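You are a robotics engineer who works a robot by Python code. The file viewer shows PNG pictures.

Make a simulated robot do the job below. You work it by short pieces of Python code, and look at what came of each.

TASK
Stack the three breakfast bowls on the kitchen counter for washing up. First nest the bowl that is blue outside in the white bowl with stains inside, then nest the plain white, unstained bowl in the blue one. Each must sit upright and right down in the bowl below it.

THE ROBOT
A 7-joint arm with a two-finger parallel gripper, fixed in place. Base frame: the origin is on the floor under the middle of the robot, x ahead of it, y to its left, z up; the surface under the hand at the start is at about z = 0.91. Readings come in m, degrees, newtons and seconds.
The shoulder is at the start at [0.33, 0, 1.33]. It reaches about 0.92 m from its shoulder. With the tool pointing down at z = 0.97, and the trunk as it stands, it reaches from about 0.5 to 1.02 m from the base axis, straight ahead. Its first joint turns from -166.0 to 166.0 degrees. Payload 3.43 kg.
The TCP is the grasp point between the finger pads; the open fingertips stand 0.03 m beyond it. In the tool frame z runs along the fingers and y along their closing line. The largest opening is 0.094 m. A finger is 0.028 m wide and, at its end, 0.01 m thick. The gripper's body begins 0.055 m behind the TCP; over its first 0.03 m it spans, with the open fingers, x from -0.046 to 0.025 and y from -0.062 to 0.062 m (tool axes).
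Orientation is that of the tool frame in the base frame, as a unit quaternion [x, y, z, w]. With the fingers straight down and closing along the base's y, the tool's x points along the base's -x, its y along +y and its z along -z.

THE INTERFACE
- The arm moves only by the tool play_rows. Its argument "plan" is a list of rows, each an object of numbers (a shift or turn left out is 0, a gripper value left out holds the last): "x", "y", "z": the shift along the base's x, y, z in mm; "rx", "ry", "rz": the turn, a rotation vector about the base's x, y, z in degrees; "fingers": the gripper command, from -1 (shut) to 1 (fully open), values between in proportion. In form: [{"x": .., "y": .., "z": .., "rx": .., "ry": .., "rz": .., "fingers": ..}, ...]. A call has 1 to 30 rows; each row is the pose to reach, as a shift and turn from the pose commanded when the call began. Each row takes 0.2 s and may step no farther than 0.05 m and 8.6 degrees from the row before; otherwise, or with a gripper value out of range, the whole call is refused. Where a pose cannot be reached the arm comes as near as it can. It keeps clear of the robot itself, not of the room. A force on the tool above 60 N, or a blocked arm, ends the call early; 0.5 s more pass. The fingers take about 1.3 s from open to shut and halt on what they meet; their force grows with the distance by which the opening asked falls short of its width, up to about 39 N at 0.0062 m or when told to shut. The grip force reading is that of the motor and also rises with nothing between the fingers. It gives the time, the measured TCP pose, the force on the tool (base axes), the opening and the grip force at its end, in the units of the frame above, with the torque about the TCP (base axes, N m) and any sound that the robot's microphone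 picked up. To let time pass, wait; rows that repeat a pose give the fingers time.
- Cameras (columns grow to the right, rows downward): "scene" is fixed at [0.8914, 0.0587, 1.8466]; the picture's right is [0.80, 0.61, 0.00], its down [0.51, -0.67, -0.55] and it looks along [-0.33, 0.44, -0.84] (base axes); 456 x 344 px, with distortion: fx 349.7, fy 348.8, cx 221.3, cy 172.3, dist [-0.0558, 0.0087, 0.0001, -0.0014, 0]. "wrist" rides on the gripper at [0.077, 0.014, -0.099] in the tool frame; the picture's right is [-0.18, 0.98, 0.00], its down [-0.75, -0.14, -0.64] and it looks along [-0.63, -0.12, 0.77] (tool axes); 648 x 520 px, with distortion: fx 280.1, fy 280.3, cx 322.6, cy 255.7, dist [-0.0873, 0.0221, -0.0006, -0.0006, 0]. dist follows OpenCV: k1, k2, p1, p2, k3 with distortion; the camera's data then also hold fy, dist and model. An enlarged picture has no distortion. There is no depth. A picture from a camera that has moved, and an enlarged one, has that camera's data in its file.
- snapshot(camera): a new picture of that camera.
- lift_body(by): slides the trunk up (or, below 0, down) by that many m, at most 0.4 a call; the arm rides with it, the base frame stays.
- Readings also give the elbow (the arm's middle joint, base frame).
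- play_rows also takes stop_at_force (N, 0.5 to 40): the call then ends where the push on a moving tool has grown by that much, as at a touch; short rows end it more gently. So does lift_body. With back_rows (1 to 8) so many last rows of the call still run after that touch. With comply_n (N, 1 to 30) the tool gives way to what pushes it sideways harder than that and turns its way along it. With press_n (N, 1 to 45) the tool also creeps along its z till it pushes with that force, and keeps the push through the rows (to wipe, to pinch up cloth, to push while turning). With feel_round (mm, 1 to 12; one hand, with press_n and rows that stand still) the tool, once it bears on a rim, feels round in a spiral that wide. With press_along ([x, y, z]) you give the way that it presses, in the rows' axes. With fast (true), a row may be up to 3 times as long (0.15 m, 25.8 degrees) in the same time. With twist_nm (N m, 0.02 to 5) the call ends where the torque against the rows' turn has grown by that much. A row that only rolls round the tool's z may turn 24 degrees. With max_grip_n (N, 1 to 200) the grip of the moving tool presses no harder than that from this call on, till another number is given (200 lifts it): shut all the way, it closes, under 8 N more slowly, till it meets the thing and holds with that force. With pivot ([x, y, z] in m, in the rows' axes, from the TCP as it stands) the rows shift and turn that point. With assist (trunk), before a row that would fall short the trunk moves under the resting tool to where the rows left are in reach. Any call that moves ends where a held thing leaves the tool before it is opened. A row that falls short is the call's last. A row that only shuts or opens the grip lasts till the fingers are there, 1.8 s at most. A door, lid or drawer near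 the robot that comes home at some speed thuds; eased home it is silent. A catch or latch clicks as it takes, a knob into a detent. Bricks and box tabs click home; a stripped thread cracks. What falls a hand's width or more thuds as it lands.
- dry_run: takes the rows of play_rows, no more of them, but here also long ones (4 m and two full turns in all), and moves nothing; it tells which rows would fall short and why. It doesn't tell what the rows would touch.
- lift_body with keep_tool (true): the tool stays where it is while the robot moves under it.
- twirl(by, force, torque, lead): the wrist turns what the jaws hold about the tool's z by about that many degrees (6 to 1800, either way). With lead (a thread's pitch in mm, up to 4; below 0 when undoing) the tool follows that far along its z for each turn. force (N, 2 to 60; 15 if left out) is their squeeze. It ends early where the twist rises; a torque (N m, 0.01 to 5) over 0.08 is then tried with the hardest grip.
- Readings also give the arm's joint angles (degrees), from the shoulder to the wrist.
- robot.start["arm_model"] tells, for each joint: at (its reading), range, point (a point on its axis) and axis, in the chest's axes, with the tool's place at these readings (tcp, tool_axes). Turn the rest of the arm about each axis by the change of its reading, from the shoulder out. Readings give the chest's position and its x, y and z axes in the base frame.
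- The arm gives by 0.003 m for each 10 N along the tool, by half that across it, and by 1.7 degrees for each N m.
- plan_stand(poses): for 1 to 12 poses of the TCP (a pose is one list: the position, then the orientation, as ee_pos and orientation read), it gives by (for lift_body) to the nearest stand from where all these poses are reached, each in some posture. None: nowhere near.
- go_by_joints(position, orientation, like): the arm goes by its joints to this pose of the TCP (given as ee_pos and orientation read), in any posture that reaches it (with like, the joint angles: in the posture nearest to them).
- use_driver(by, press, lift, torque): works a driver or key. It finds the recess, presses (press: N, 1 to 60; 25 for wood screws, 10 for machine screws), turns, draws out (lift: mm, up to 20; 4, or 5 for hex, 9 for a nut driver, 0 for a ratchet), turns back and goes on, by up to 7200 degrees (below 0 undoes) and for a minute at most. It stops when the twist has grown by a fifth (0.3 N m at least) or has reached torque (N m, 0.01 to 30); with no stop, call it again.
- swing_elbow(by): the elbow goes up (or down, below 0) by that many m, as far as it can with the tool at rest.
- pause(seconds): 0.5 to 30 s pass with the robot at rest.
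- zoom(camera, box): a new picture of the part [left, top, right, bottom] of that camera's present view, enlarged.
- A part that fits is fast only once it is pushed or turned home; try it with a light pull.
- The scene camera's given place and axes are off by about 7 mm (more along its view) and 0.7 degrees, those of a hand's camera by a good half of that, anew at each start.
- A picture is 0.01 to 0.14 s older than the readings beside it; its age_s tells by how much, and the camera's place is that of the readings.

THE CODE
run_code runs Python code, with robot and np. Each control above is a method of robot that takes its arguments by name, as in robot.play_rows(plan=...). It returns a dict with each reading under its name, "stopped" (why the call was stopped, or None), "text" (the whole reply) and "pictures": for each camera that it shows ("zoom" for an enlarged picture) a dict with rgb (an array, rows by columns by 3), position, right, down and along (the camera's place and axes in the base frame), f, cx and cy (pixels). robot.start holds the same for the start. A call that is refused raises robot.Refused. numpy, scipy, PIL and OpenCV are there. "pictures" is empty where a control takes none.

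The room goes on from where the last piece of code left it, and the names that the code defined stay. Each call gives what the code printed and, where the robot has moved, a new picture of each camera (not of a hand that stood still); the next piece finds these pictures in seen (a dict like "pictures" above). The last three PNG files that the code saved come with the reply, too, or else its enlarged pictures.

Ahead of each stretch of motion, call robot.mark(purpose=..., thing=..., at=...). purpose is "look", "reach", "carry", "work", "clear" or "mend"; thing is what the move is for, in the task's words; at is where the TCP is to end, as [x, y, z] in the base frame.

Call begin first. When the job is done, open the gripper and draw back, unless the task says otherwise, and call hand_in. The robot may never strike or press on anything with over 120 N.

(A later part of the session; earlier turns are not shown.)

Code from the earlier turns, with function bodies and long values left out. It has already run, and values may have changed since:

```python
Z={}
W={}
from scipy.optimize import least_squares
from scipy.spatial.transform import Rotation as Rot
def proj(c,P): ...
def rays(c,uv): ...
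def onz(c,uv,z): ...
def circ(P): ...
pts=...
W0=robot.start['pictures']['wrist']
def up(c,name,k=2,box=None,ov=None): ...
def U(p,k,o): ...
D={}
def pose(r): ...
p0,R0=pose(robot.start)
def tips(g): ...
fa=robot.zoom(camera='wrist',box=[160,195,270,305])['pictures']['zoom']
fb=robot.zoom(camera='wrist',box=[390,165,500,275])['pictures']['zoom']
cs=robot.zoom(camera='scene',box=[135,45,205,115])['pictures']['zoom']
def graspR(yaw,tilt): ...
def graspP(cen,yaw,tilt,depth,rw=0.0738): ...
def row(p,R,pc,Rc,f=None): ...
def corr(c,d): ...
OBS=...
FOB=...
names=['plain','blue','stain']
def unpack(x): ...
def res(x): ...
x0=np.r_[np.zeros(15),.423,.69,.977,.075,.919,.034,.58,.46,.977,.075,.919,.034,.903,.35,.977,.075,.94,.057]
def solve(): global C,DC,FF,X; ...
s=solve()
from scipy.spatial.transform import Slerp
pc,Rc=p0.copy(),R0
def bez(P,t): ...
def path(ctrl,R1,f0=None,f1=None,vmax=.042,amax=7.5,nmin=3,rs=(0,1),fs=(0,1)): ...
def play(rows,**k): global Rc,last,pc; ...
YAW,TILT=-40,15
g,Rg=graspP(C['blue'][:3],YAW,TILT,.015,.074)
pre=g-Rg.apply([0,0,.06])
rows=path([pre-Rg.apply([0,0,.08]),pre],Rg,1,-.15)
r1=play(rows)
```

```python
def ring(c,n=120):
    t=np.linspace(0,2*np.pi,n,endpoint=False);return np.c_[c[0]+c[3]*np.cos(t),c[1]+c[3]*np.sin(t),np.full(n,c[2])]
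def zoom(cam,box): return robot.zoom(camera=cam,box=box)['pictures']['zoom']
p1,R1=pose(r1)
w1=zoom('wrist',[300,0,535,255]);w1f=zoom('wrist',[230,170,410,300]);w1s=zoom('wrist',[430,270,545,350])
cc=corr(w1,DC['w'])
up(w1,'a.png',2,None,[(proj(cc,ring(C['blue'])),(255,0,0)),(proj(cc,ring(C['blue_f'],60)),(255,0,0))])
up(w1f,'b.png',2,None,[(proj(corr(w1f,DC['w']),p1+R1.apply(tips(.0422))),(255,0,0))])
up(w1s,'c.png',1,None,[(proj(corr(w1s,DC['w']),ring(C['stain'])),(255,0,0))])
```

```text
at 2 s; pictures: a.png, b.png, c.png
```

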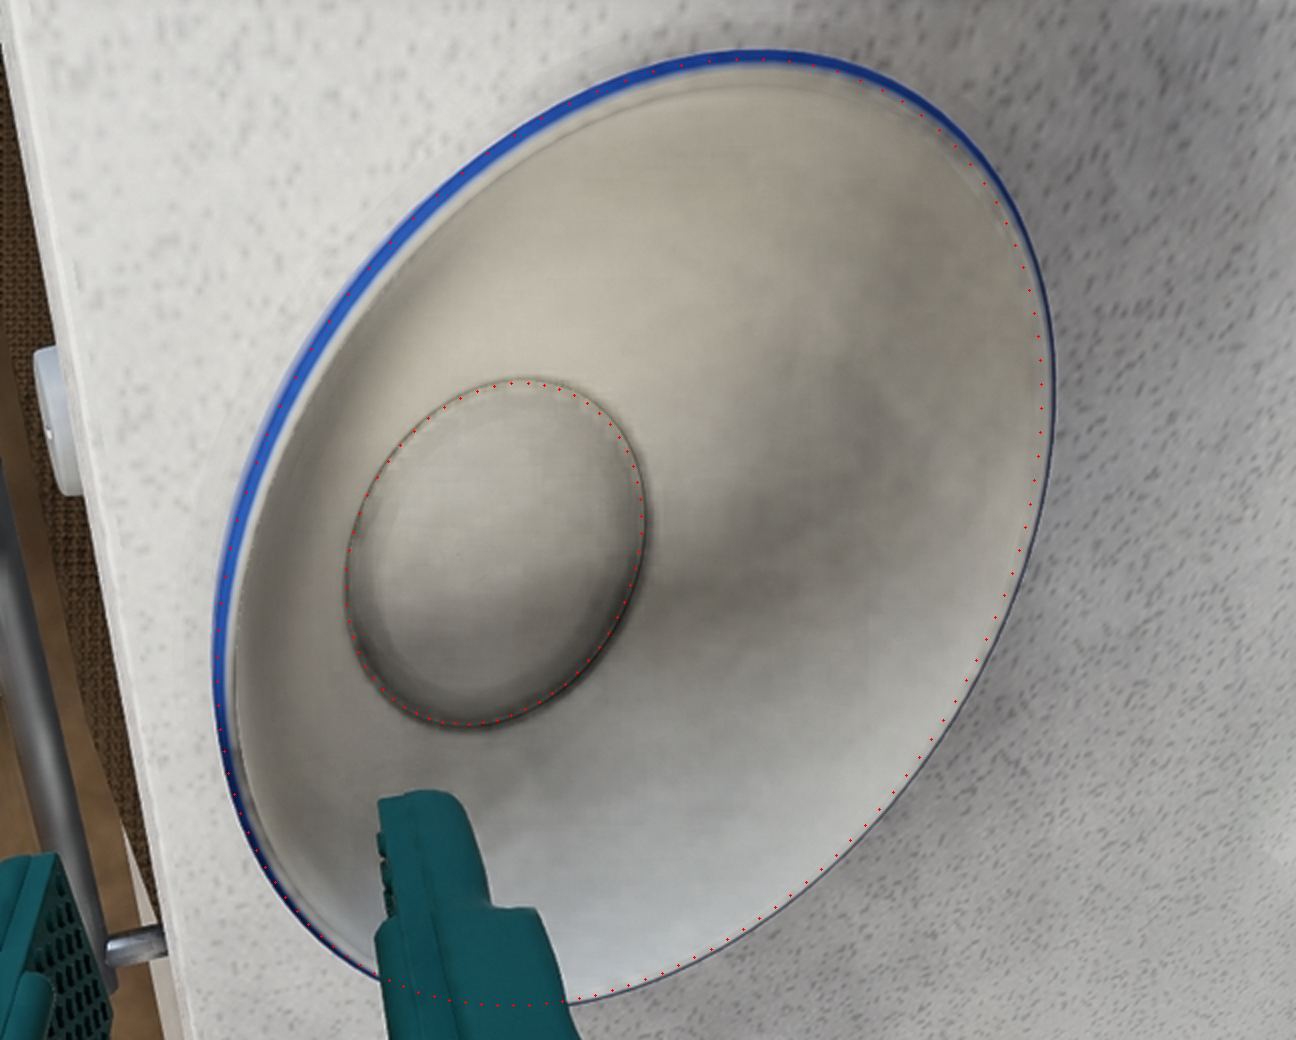

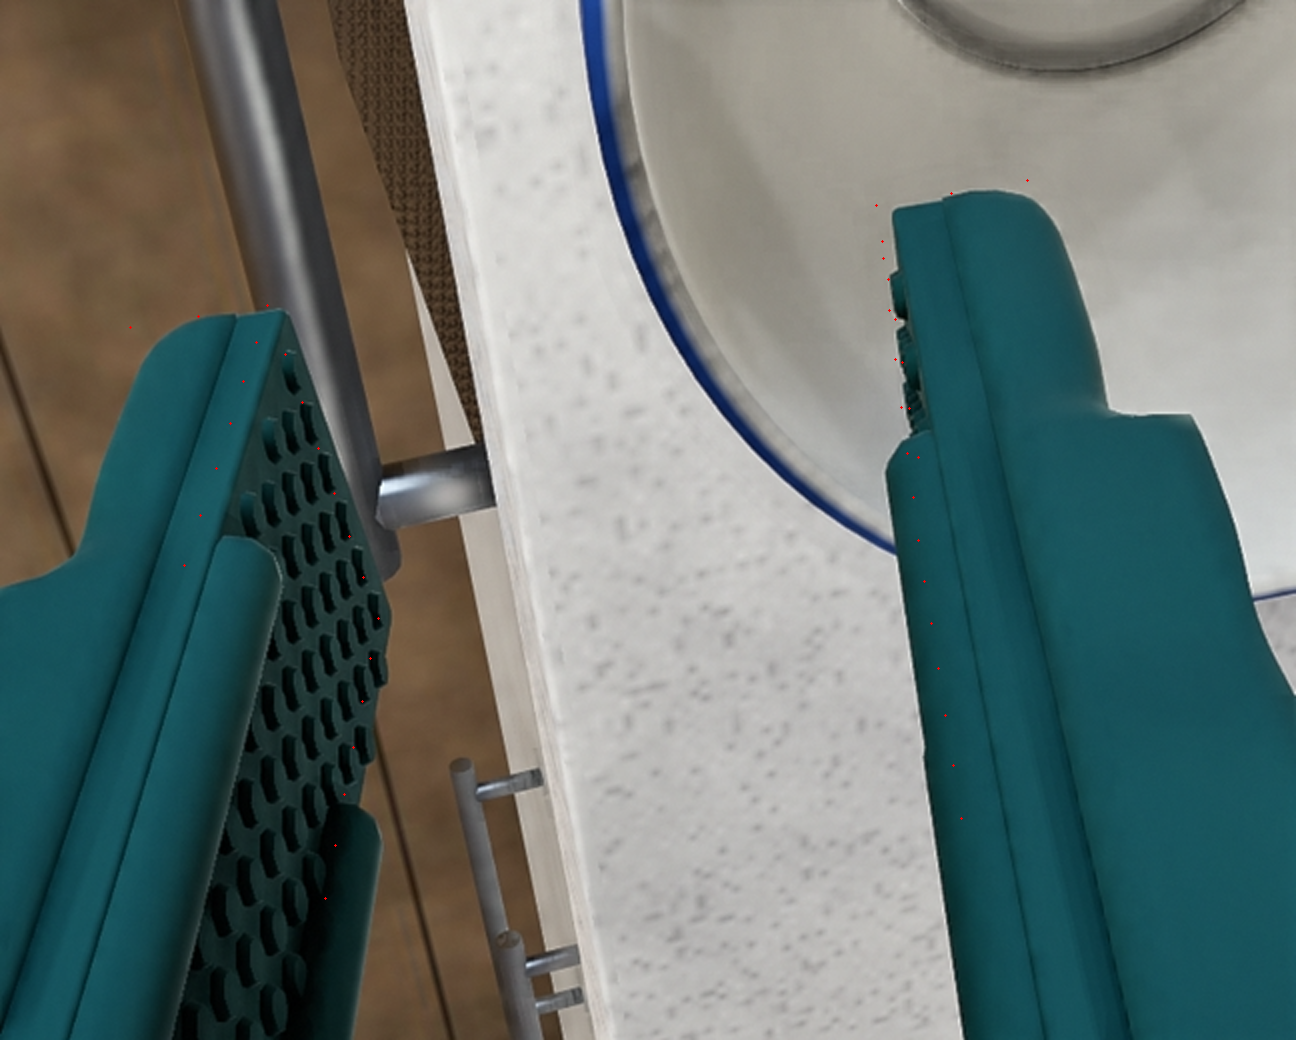

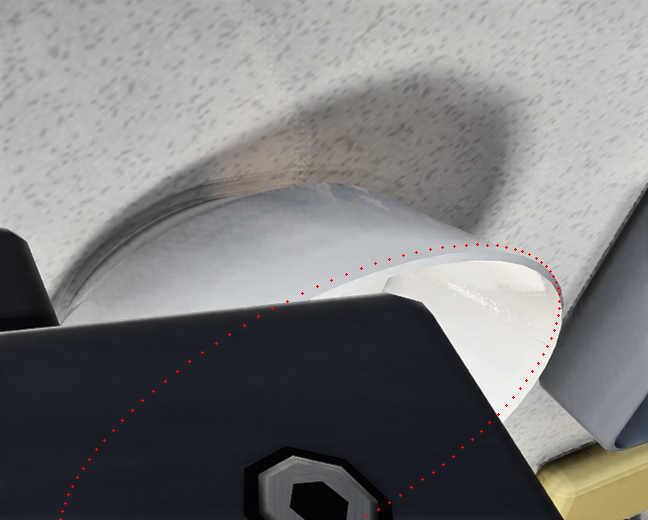

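```python
OBS+=[('w',w1,'blue',U([(755,49),(860,67),(960,128),(1030,240),(1056,385),(1035,550),(960,728),(860,850),(740,940),(590,1001),(350,968),(265,880),(218,750),(212,660),(480,150),(600,86)],2,(0,0)),.0004),
('w',w1,'blue_f',U([(520,378),(595,402),(646,510),(625,620),(555,698),(470,727),(390,700),(345,590),(370,490),(440,406)],2,(0,0)),.0006),
('w',w1s,'stain',np.array([(562,305),(550,352),(525,395),(545,262),(490,246),(420,256)],float),.001)]
FOB+=[('w',w1f,p1,R1,.040,(1,-1),(143,154.5)),('w',w1f,p1,R1,.040,(-1,-1),(196,306)),('w',w1f,p1,R1,.040,(1,1),(446,104.5))]
s=solve();print(np.round(s.fun[-35:],1))
```

```text
rms 0.9026149362565643 max 5.681707758610176
s [ 0.9 -0.7  9.2] [ 0.51  0.42 -0.04]
w [ 4.7 -4.3  5.9] [-0.12 -0.14 -0.31]
finger [-0.3  0.6  0.2]
plain [0.4223 0.7014 0.9763 0.0749 0.9187 0.0342] [1.  0.8 2.2 0.3 2.3 0.3]
blue [0.5775 0.4727 0.9765 0.0752 0.918  0.0344] [0.8 0.4 1.5 0.3 1.6 0.2]
stain [0.9009 0.3624 0.9681 0.0753 0.9306 0.0573] [1.8 1.3 1.6 0.4 2.5 0.4]
[ 1.1  0.3  1.8  0.4  0.6  0.1  1.  -1.4 -0.1  0.4 -0.   0.6  0.8 -0.2 -1.1 -0.1 -0.7  0.9 -2.   0.1  0.2 -0.1  1.1  1.   0.8 -0.1  1.6 -1.4  1.5 -0.4 -0.5
 -1.  -0.3  0.3  0.2]
at 2 s; pictures: none, as the robot has not moved
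```

```python
i=0
for k,c,n,p,sg in OBS:
    print(k,n,np.round(s.fun[i:i+len(p)]*sg*1000,1));i+=len(p)
print(np.round(s.fun[i:i+2*len(FOB)],1))
for cam,p,R in((W0,p0,R0),(w1,p1,R1)):
    print(R.inv().apply(cam['position']-p),R.inv().apply(cam['along']),R.inv().apply(cam['right']))
```

```text
s plain [-0.4  0.3  0.5  0.2  0.1 -0.3 -0.3  0.3  0.6]
s plain_f [ 0.6 -0.1 -0.1 -0.3 -0.3 -0.3 -0.1]
s blue [-0.2 -0.6 -0.4 -0.  -0.3  0.4  0.  -0.1  0.3]
s blue_f [ 0.1  0.   0.1 -0.3 -0.4 -0.1 -0.5 -0.5 -0.3 -0.1]
s stain [-0.6  0.2  0.3  0.4  0.4  0.4 -0.2 -0.  -0.6  0.1  0.3  0.2]
s stain_f [-1.5 -0.5  0.7 -0.6 -0.6  0.6  0.2  1.  -0.  -0.2  0.5]
w plain [-0.   0.1 -0.1 -0.2 -0.4 -0.4  0.2  0.3 -0.1 -0.  -0.6 -0.1  0.7 -0.1]
w plain_f [ 0.2 -0.2 -0.1  0.7  0.4  0.2  0.3 -0.4 -0.6  0.1]
w blue [-0.1 -1.1 -0.2 -0.3 -0.3 -0.2 -0.1 -0.3  0.1 -0.1 -0.1]
w blue_f [-0.3  0.2 -0.1 -0.4  0.   0.1 -0.1 -0.4 -0.3 -0.2 -0.1  0. ]
w stain [-1.7 -1.5 -1.4 -1.7 -2.1 -0.6]
w blue [-0.1 -0.2  0.  -0.   0.1  0.8  2.3  1.5 -0.2 -0.7  0.4  0.5  0.4  0.3  0.3 -0.3]
w blue_f [ 0.4  0.  -0.2  0.9  0.3  0.1  0.3  0.2  0.   0.4]
w stain [-1.4 -1.5 -0.2  0.3  1.2  0.8]
[ 1.1  0.3  1.8  0.4  0.6  0.1  1.  -1.4 -0.1  0.4 -0.   0.6  0.8 -0.2 -1.1 -0.1 -0.7  0.9 -2.   0.1]
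[ 0.0783  0.0129 -0.097 ] [-0.6323 -0.1175  0.7658] [-0.1847  0.9828 -0.0017]
[ 0.07743634  0.01432752 -0.09682224] [-0.63015088 -0.12011816  0.76718654] [-0.18535885  0.98270098  0.00158083]
at 2 s; pictures: none, as the robot has not moved
```

```python
k,c_,n,p,sg=OBS[11];OBS[11]=(k,c_,n,np.delete(p,[5,6,7],0),sg)
k,c_,n,p,sg=OBS[10];OBS[10]=(k,c_,n,p,.003)
s=solve()
g,Rg=graspP(C['blue'][:3],YAW,TILT,.015,.0735);print(g,pc,p1)
```

```text
rms 0.6743737832580158 max 2.1787829769130105
s [-0.4 -2.  10.5] [ 0.45  0.48 -0.  ]
w [ 4.9 -4.   5.8] [-0.08 -0.18 -0.37]
finger [-0.3  0.6  0. ]
plain [0.4223 0.7015 0.9756 0.075  0.918  0.0342] [1.  0.8 2.2 0.3 2.4 0.3]
blue [0.5773 0.4727 0.9765 0.0751 0.9183 0.0344] [0.8 0.4 1.5 0.3 1.6 0.2]
stain [0.9    0.3624 0.9677 0.0754 0.9301 0.0573] [1.8 1.3 1.6 0.4 2.5 0.4]
[0.52751515 0.41337322 0.99100842] [0.519325 0.402444 1.045924] [0.5195 0.4015 1.047 ]
at 2 s; pictures: none, as the robot has not moved
```

```python
off=p1-pc
rows=path([g-off],Rg,-.15,-.45,vmax=.02)
rows+=[dict(rows[-1])]
rows+=[dict(rows[-1],fingers=-1)]
r2=play(rows)
```

```text
time_s: 4.5
ee_pos: [0.5265, 0.4149, 0.9926]
orientation: [0.339, 0.93, 0.131, 0.048]
ft_force: [0.2, 1.0, 2.8]
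mean force: [0.34, 0.41, 0.76]
moment: [0.37, -0.31, -0.01]
finger_gap: 0.0054
finger_force: 39.2
joint angles: [-123.4, 73.9, 97.2, 107.9, -62.9, -75.3, 53.0]
elbow: [0.1655, 0.3157, 1.221]
joints allow a turn about the tool's z of: [130.0, -260.0]
trunk travel left (down, up): [-0.525, 0.085]
chest position: [0.33, 0.0003, 1.3288]
chest axes: [[1.0, 0.0, 0.0], [0.0, 1.0, -0.0001], [0.0, 0.0001, 1.0]]
at 5 s; pictures: scene, wrist
```

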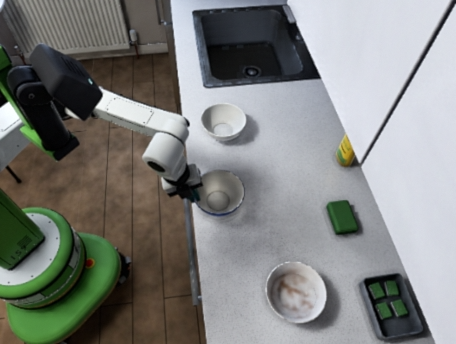

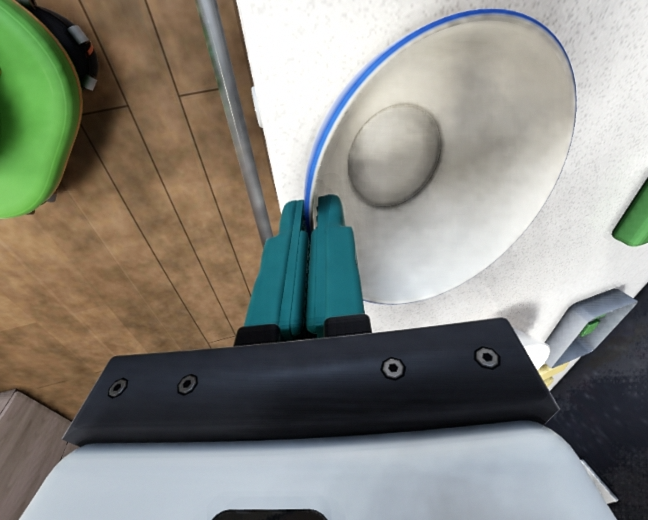

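```python
p2,R2=pose(r2);w2=zoom('wrist',[290,0,590,315])
u=Rot.from_euler('z',YAW,degrees=True).apply([0,1,0]);ax=Rot.from_euler('z',YAW,degrees=True).apply([1,0,0])
tgt,_=graspP([C['stain'][0],C['stain'][1],C['stain'][2]+.015],YAW,TILT,.015,.0735)
robot.mark(purpose='carry',thing='bowl that is blue outside',at=[float(v) for v in tgt])
Rl=graspR(YAW,18)
r3=play(path([pc+[0,0,.04]],Rl,vmax=.014))
p3,R3=pose(r3);w3=zoom('wrist',[290,0,590,315]);s3=zoom('scene',[170,145,260,225])
up(w2,'a.png',2);up(w3,'b.png',2);up(s3,'c.png',2)
```

```text
time_s: 5.7
ee_pos: [0.5259, 0.4118, 1.0299]
orientation: [0.339, 0.928, 0.146, 0.055]
ft_force: [0.2, -0.1, -2.5]
moment: [-0.14, 0.15, -0.03]
finger_gap: 0.0052
finger_force: 39.5
joint angles: [-124.4, 76.2, 93.8, 111.4, -64.9, -77.2, 51.8]
elbow: [0.1577, 0.3189, 1.2341]
joints allow a turn about the tool's z of: [130.0, -260.0]
trunk travel left (down, up): [-0.525, 0.085]
chest position: [0.3301, 0.0004, 1.3287]
chest axes: [[1.0, 0.0, -0.0001], [0.0, 1.0, -0.0002], [0.0001, 0.0002, 1.0]]
at 6 s; pictures: scene, wrist, a.png, b.png, c.png
```

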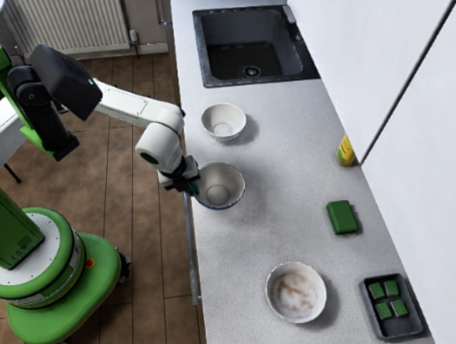

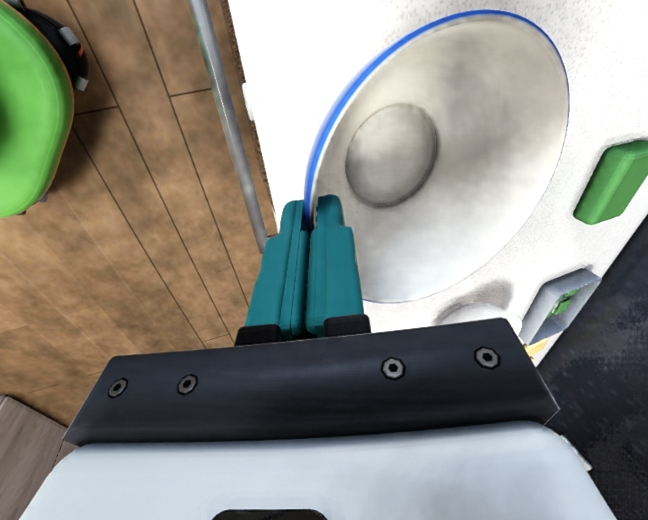

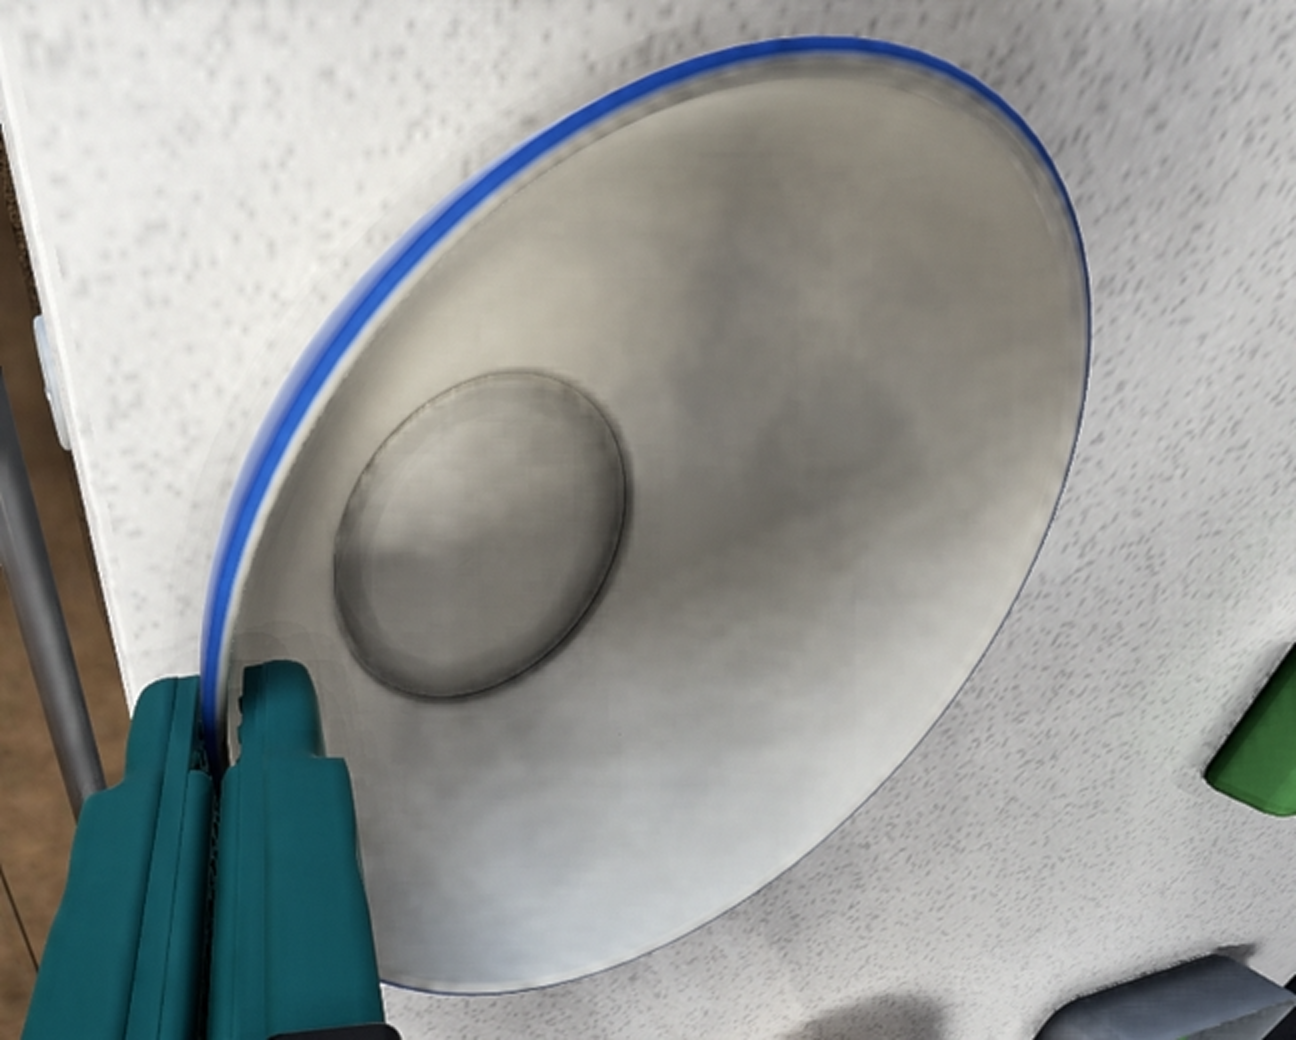

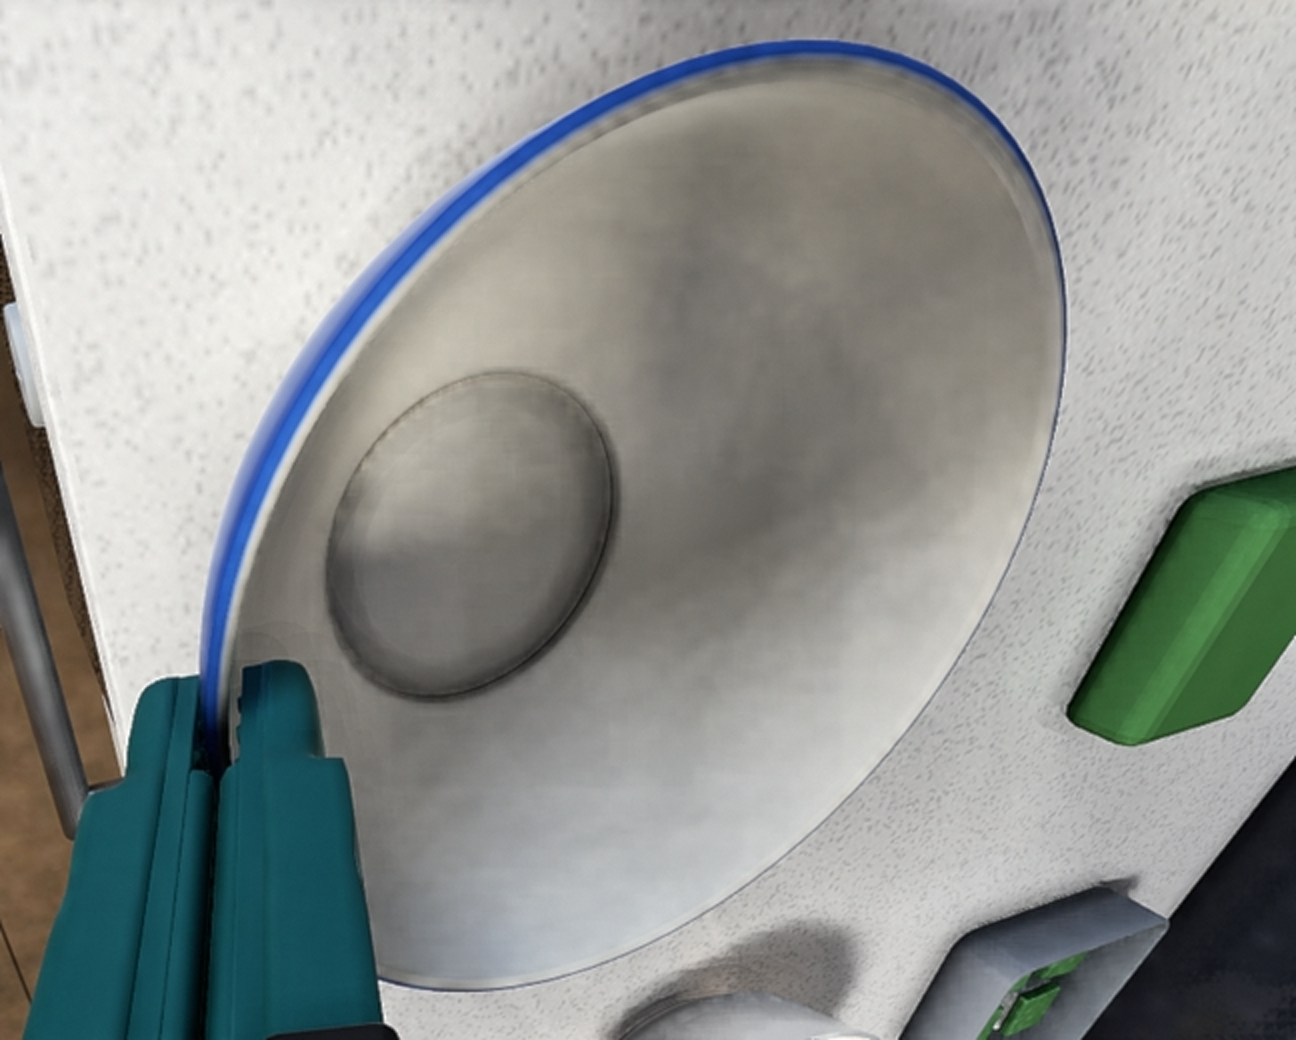

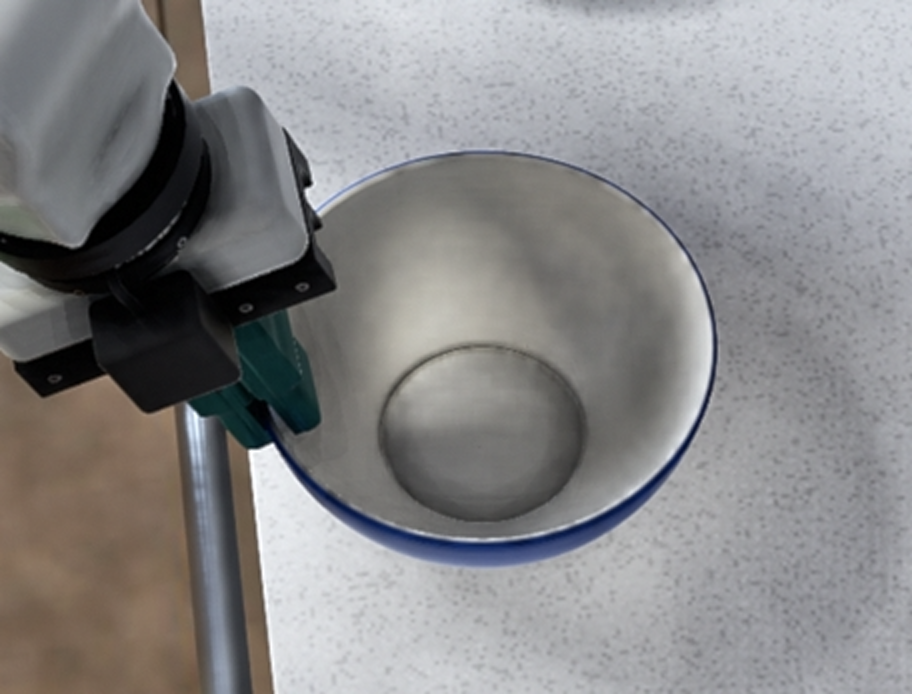

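```python
def fitbowl(obs,c0,name):
    R_,dz,Rf=C[name][3],C[name][2]-C[name+'_f'][2],C[name+'_f'][3]
    def rs(x):
        n=np.r_[x[3:5],1];n/=np.linalg.norm(n);r=[]
        for k,c,kind,p in obs:
            cc=corr(c,DC[k]);d=rays(cc,p);o=x[:3]-(n*dz if kind=='f' else 0)
            P=cc['position']+d*(((o-cc['position'])@n)/(d@n))[:,None]
            r+=list(np.linalg.norm(P-o,axis=1)-(Rf if kind=='f' else R_))
        return np.array(r)*1000
    s=least_squares(rs,np.r_[c0,0,0],loss='soft_l1',f_scale=.5,x_scale=.001)
    n=np.r_[s.x[3:5],1];n/=np.linalg.norm(n)
    print('centre',np.round(s.x[:3],4),'tilt toward u, ax',np.round(np.degrees([n@u,n@ax]),2),'rms',np.round(s.fun.std(),2),np.round(np.abs(s.fun).max(),1))
    return s.x[:3],n
o2=[('w',w2,'r',U([(830,37),(950,63),(1040,145),(1091,320),(1060,505),(980,660),(860,810),(720,915),(590,972),(470,995),(390,987),(620,89),(720,52)],2,(0,0))),
('w',w2,'f',U([(520,371),(595,405),(627,490),(600,595),(530,668),(445,698),(370,668),(335,575),(362,472),(435,398)],2,(0,0)))]
o3=[('w',w3,'r',U([(810,40),(930,67),(1020,150),(1067,320),(1040,485),(985,615),(870,775),(720,905),(590,968),(460,991),(390,983),(620,86),(720,51)],2,(0,0))),
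('w',w3,'f',U([(505,372),(580,403),(612,490),(587,595),(520,668),(435,697),(362,668),(328,575),(355,472),(425,398)],2,(0,0)))]
o3s=[('s',s3,'r',U([(480,151),(580,169),(665,225),(717,345),(700,420),(380,171),(325,204)],2,(0,0))),('s',s3,'f',U([(482,345),(555,371),(584,432),(555,495),(482,521),(410,495),(381,432),(410,371)],2,(0,0)))]
fitbowl(o2,C['blue'][:3],'blue');cb,nb=fitbowl(o3,C['blue'][:3]+[0,0,.04],'blue');fitbowl(o3s,cb,'blue');fitbowl(o3+o3s,cb,'blue')
cbt=R3.inv().apply(cb-p3);nbt=R3.inv().apply(nb);print(cbt,nbt)
```

```text
centre [0.5781 0.47   0.977 ] tilt toward u, ax [-0.25  0.32] rms 0.35 0.9
centre [0.5771 0.4695 1.0167] tilt toward u, ax [-0.3  -0.17] rms 0.22 0.6
centre [0.5755 0.4723 1.01  ] tilt toward u, ax [ 0.28 -0.09] rms 0.14 0.3
centre [0.577  0.4692 1.0162] tilt toward u, ax [-0.67 -0.43] rms 0.46 1.0
[-0.00187859  0.06934351  0.03636337] [-0.00012909  0.30310387 -0.95295751]
at 6 s; pictures: none, as the robot has not moved
```

```python
def clear(rows,cbt,low):
    for r in rows:
        p=pc+np.array([r[a] for a in 'xyz'])/1000;R=Rot.from_rotvec([r[a] for a in('rx','ry','rz')],degrees=True)*Rc
        c=p+R.apply(cbt);print(round(np.hypot(*(c[:2]-low[:2])),3),round(c[2]-.067-low[2],3),end=' | ')
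    print()
offc=cb-pc
end=np.r_[C['stain'][:2],C['stain'][2]+.067+.005]-offc
rows=path([pc+[0,0,.09],end+[0,0,.07],end],Rc,vmax=.04)
clear(rows,cbt,C['stain']);print(robot.dry_run(plan=rows)['text'])
r4=play(rows)
p4,R4=pose(r4);w4=zoom('wrist',[270,0,600,315]);s4=zoom('scene',[240,240,350,340])
up(w4,'a.png',2,None,[(proj(corr(w4,DC['w']),ring(C['stain'])),(255,0,0))]);up(s4,'c.png',2,None,[(proj(corr(s4,DC['s']),ring(C['stain'])),(255,0,0))])
```

```text
0.338 -0.007 | 0.328 0.009 | 0.308 0.024 | 0.281 0.036 | 0.248 0.044 | 0.212 0.05 | 0.175 0.053 | 0.137 0.054 | 0.101 0.052 | 0.067 0.047 | 0.038 0.039 | 0.016 0.029 | 0.004 0.016 | 0.003 0.005 | 
every row is in reach
time_s: 9.7
ee_pos: [0.8497, 0.3042, 1.0542]
orientation: [0.339, 0.928, 0.146, 0.055]
ft_force: [-0.6, -0.3, -3.3]
moment: [-0.17, 0.16, 0.0]
finger_gap: 0.0052
finger_force: 39.3
joint angles: [-70.8, 78.9, 85.6, 80.1, -63.1, -82.8, 30.9]
elbow: [0.4853, 0.3322, 1.2634]
joints allow a turn about the tool's z of: [30.0, -300.0]
trunk travel left (down, up): [-0.525, 0.085]
chest position: [0.3304, 0.0003, 1.3288]
chest axes: [[1.0, 0.0, -0.0003], [0.0, 1.0, -0.0002], [0.0003, 0.0002, 1.0]]
at 10 s; pictures: scene, wrist, a.png, c.png
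```

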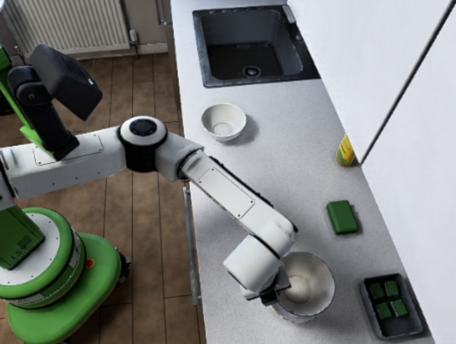

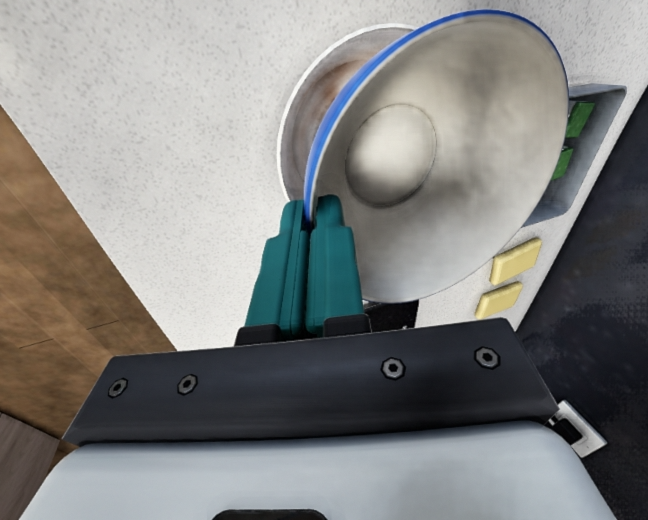

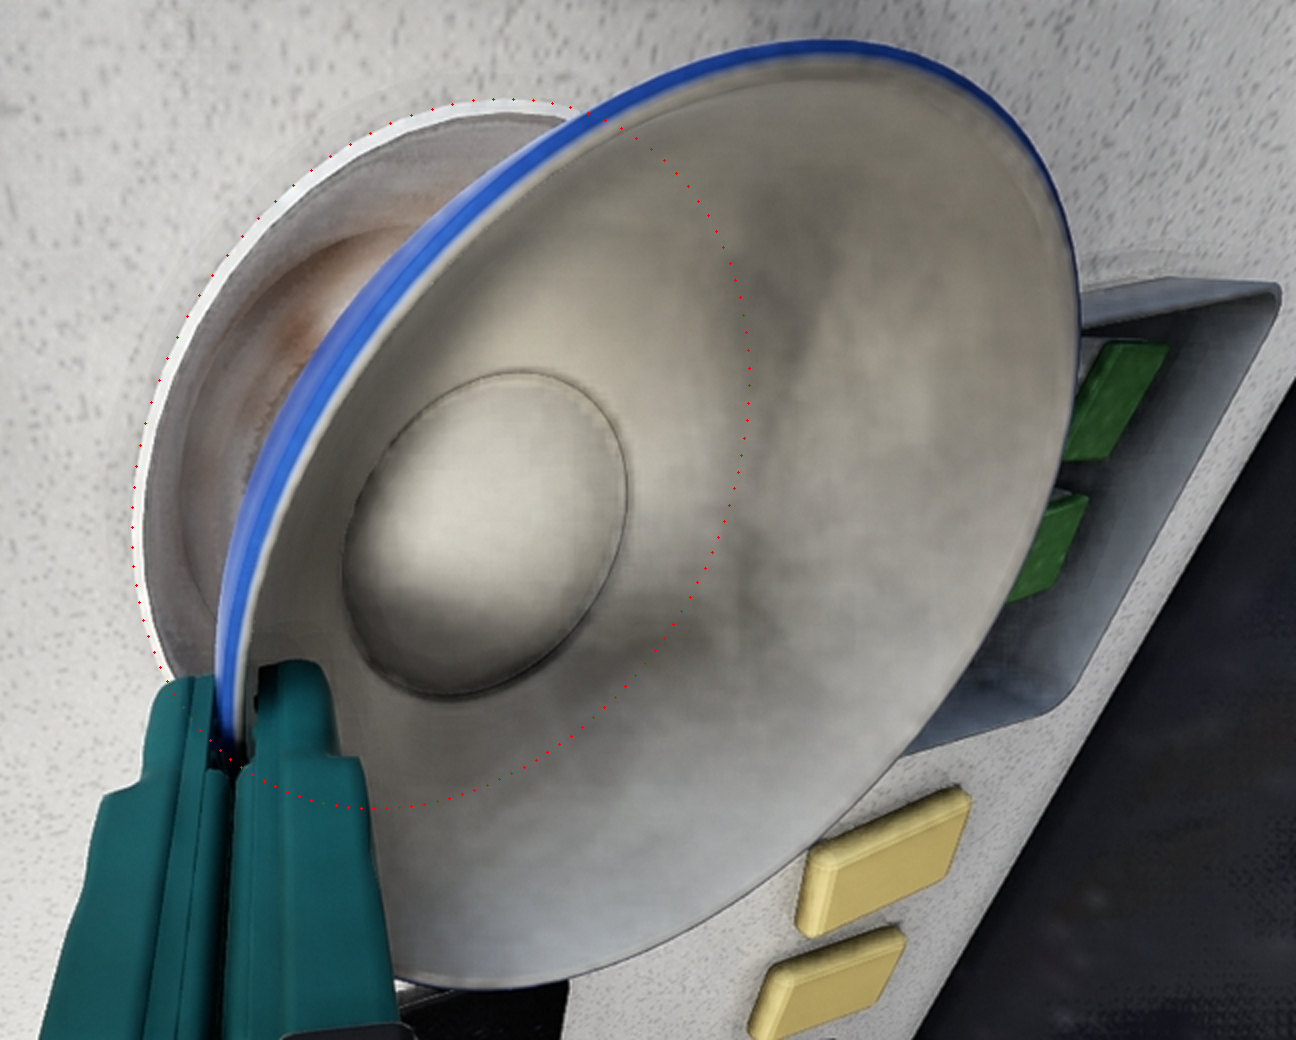

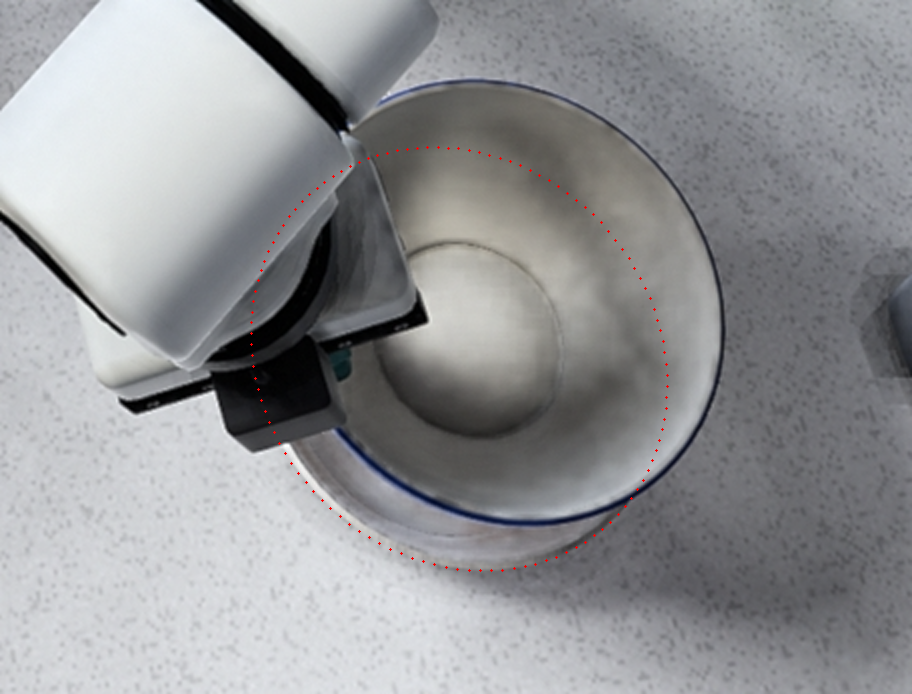

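```python
o4=[('w',w4,'r',U([(825,40),(1081,320),(490,991),(905,755),(810,850),(570,980),(1005,602),(1058,478),(590,110)],2,(0,0))),
('w',w4,'f',U([(520,371),(628,490),(450,697),(343,575)],2,(0,0)))]
cb4,nb4=fitbowl(o4,p4+R4.apply(cbt),'blue');print(p4+R4.apply(cbt))
cur=p4+R4.apply(cbt);dxy=(C['stain'][:2]-cur[:2])*1000;print(dxy)
zs=np.cumsum([10,12,12,6,4,3,2,2,2,1.5,1.5,1.5,1.5,1.5,1.5,1.5])
rows=[dict(x=float(dxy[0]),y=float(dxy[1]),z=float(-z)) for z in zs]
r5=play(rows,stop_at_force=3)
p5,R5=pose(r5);print('rim centre',p5+R5.apply(cbt))
w5=zoom('wrist',[270,0,600,315]);s5=zoom('scene',[240,240,350,340]);w5f=zoom('wrist',[265,150,375,260])
up(w5,'a.png',2,None,[(proj(corr(w5,DC['w']),ring(C['stain'])),(255,0,0))]);up(s5,'c.png',2,None,[(proj(corr(s5,DC['s']),ring(C['stain'])),(255,0,0))]);up(w5f,'b.png',1)
```

```text
centre [0.9004 0.3629 1.0397] tilt toward u, ax [ 0.08 -0.36] rms 0.25 0.5
[0.90094111 0.36193984 1.0409786 ]
[-0.93556468  0.48965852]
time_s: 12.4
ee_pos: [0.8485, 0.3069, 1.0092]
orientation: [0.339, 0.928, 0.146, 0.055]
ft_force: [0.1, 1.0, -2.8]
moment: [-0.21, 0.16, -0.01]
finger_gap: 0.0052
finger_force: 39.2
joint angles: [-70.7, 75.6, 88.2, 78.1, -60.4, -79.0, 31.2]
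elbow: [0.4824, 0.3267, 1.2396]
joints allow a turn about the tool's z of: [80.0, -300.0]
trunk travel left (down, up): [-0.524, 0.086]
chest position: [0.3304, 0.0003, 1.3289]
chest axes: [[1.0, 0.0, -0.0003], [0.0, 1.0, -0.0002], [0.0003, 0.0002, 1.0]]
stopped in row 7: the force on the tool changed by as much as was asked; the commanded pose now lies on the row's line, as far along as the tool got
rim centre [0.89974111 0.36463984 0.9959786 ]
at 12 s; pictures: scene, wrist, a.png, c.png, b.png
```

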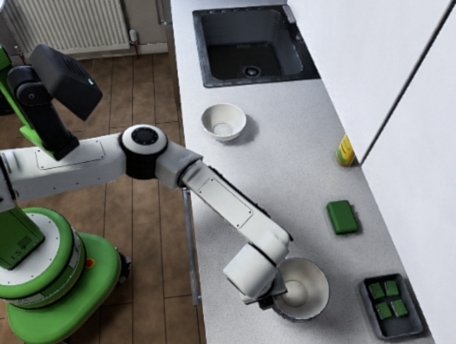

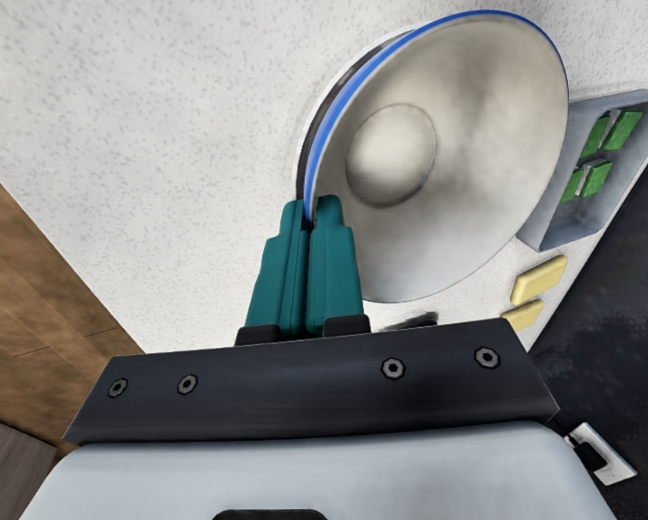

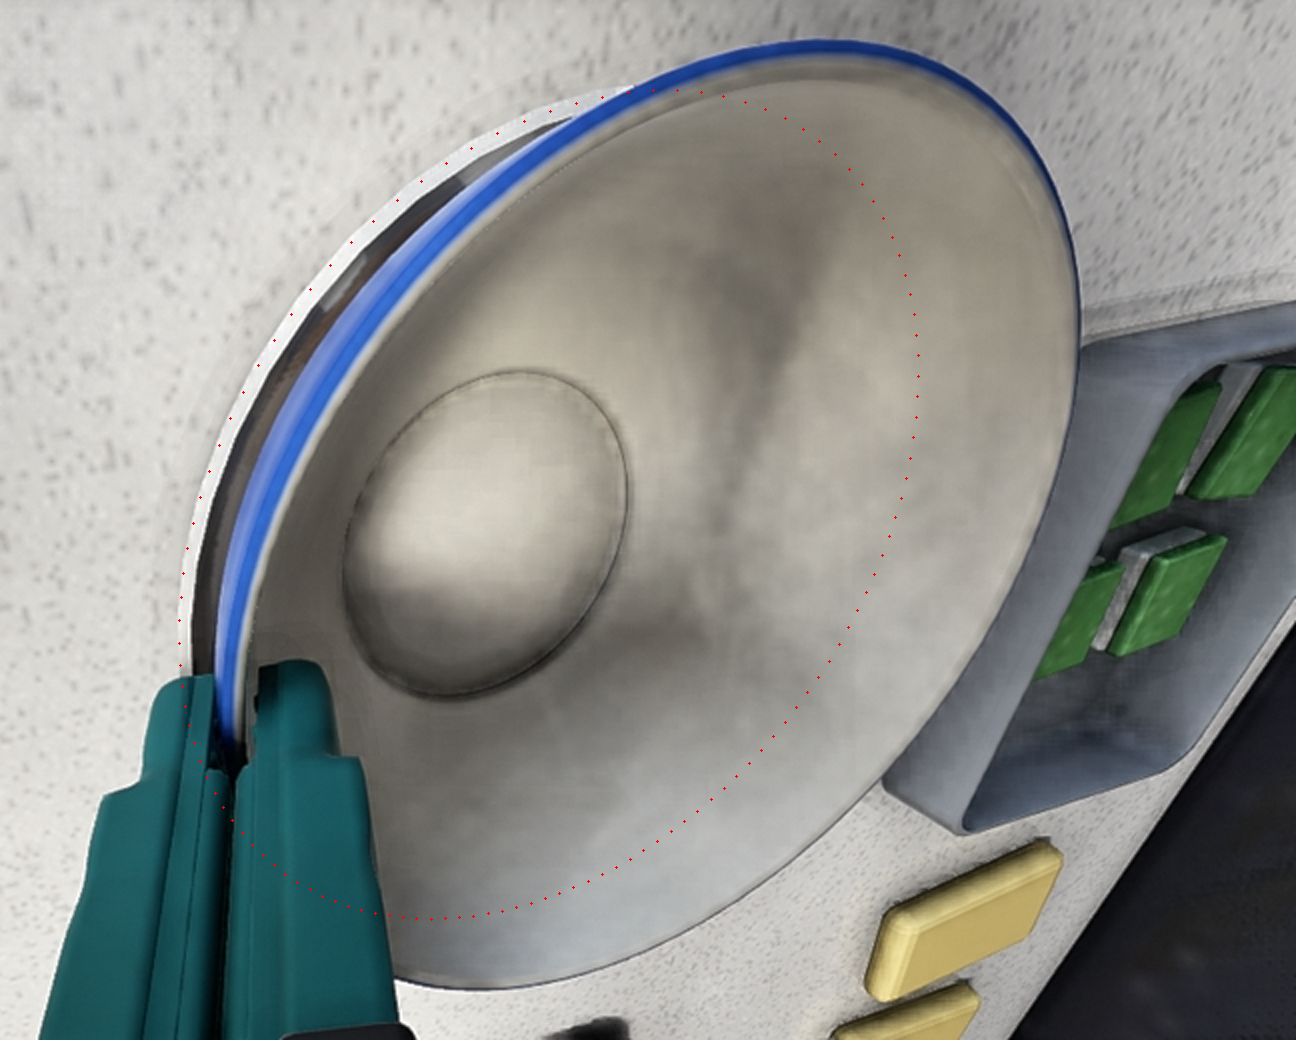

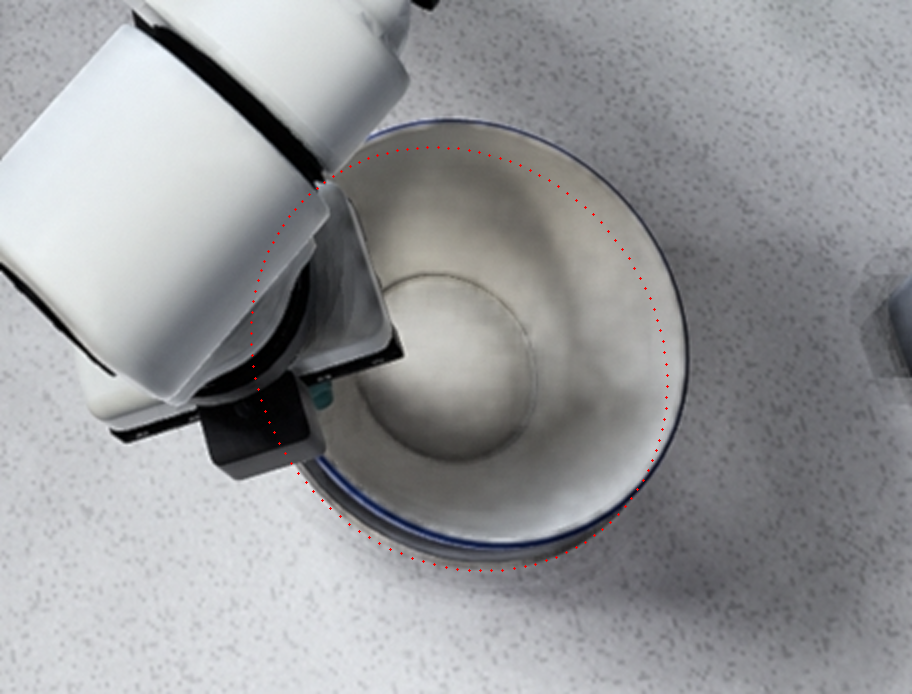

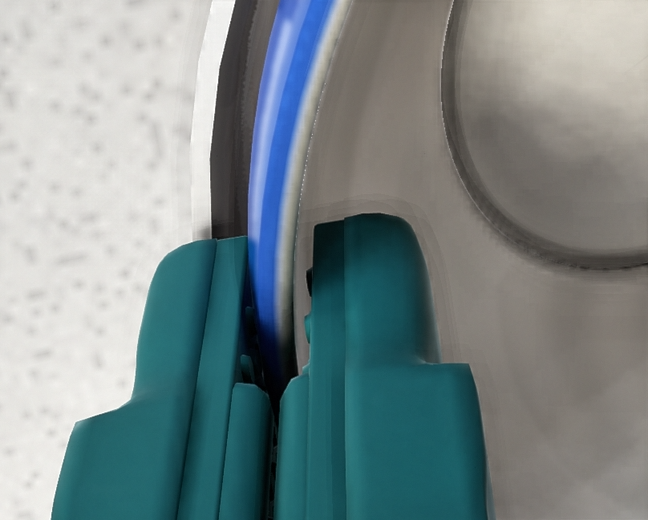

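```python
cz=corr(Z['stain'],DC['s'])
for fl in (U([(232,500),(260,600),(380,670),(545,520),(520,420),(430,355),(290,375)],3,(85,35)),U([(200,440),(220,335),(290,262),(390,233),(215,540)],3,(85,35))):
    for z in (.91,.915,.92,.925,.93):print(z,np.round(circ(onz(cz,fl,z)),4))
print(C['stain'])
sw5=U([(180,640),(195,510),(235,405),(290,310),(360,225),(450,155),(540,110),(620,88)],2,(0,0))
sw4=U([(134,540),(150,420),(190,320),(250,232),(330,160),(420,112),(500,98),(570,106),(150,640)],2,(0,0))
for z in (.964,.968,.972):
    for c_,p in ((w4,sw4),(w5,sw5)):
        P=onz(corr(c_,DC['w']),p,z);print(z,np.round((np.hypot(*(P[:,:2]-C['stain'][:2]).T)-C['stain'][3])*1000,1))
s5b=zoom('scene',[265,275,335,335]);up(s5b,'c.png',2,None,[(proj(corr(s5b,DC['s']),ring(C['stain'])),(255,0,0))])
```

```text
0.91 [0.9018 0.3617 0.0327 0.0008]
0.915 [0.9017 0.3601 0.0325 0.0008]
0.92 [0.9017 0.3585 0.0323 0.0008]
0.925 [0.9016 0.3569 0.0321 0.0008]
0.93 [0.9015 0.3553 0.032  0.0008]
0.91 [0.9033 0.3741 0.0473 0.0004]
0.915 [0.9032 0.3725 0.0471 0.0004]
0.92 [0.9031 0.3708 0.0468 0.0004]
0.925 [0.903  0.3691 0.0466 0.0004]
0.93 [0.9029 0.3675 0.0463 0.0004]
[0.90000555 0.3624295  0.96765578 0.07535907]
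0.964 [-1.  -1.6 -1.6 -1.3 -1.  -0.1  0.3  0.8 -0.3]
0.964 [-1.  -0.9 -1.  -0.7 -0.2 -0.1  0.2  0.7]
0.968 [-0.4 -0.7 -0.7 -0.5 -0.4  0.   0.1  0.1 -0.1]
0.968 [-0.1  0.3  0.3  0.5  0.9  0.6  0.5  0.6]
0.972 [ 0.3  0.3  0.3  0.3  0.1  0.2 -0.2 -0.6  0.1]
0.972 [0.7 1.5 1.6 1.8 1.9 1.4 0.9 0.6]
at 12 s; pictures: c.png
```

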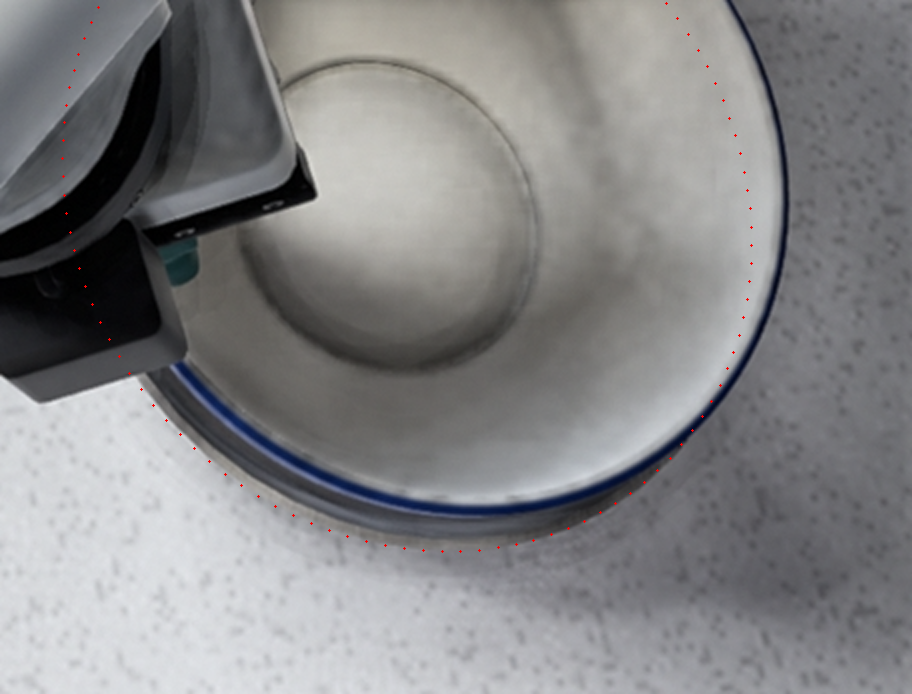

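```python
zs=np.cumsum([2,2,2,2,1.5,1.5,1.5,1.5,1.5,1.5,1.5])
rows=[dict(x=0.,y=-1.5,z=float(-z)) for z in zs]
r6=play(rows,stop_at_force=5)
p6,R6=pose(r6);print('rim centre',p6+R6.apply(cbt))
w6=zoom('wrist',[270,0,600,315]);s6=zoom('scene',[240,240,350,340]);w6f=zoom('wrist',[265,150,375,260])
up(w6,'a.png',2,None,[(proj(corr(w6,DC['w']),ring(C['stain'])),(255,0,0))]);up(s6,'c.png',2,None,[(proj(corr(s6,DC['s']),ring(C['stain'])),(255,0,0))]);up(w6f,'b.png',1)
```

```text
time_s: 13.5
ee_pos: [0.8492, 0.3055, 1.0097]
orientation: [0.339, 0.927, 0.149, 0.055]
ft_force: [-0.3, -0.2, -1.2]
moment: [-0.16, 0.17, 0.01]
finger_gap: 0.0052
finger_force: 38.3
joint angles: [-70.5, 75.6, 88.2, 78.4, -59.9, -79.1, 30.6]
elbow: [0.4866, 0.3253, 1.2368]
joints allow a turn about the tool's z of: [80.0, -300.0]
trunk travel left (down, up): [-0.524, 0.086]
chest position: [0.3303, 0.0003, 1.329]
chest axes: [[1.0, 0.0, -0.0002], [0.0, 1.0, -0.0002], [0.0002, 0.0002, 1.0]]
stopped in row 3: the force on the tool changed by as much as was asked; the commanded pose now lies on the row's line, as far along as the tool got
rim centre [0.90048908 0.36329816 0.99692706]
at 14 s; pictures: scene, wrist, a.png, c.png, b.png
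```

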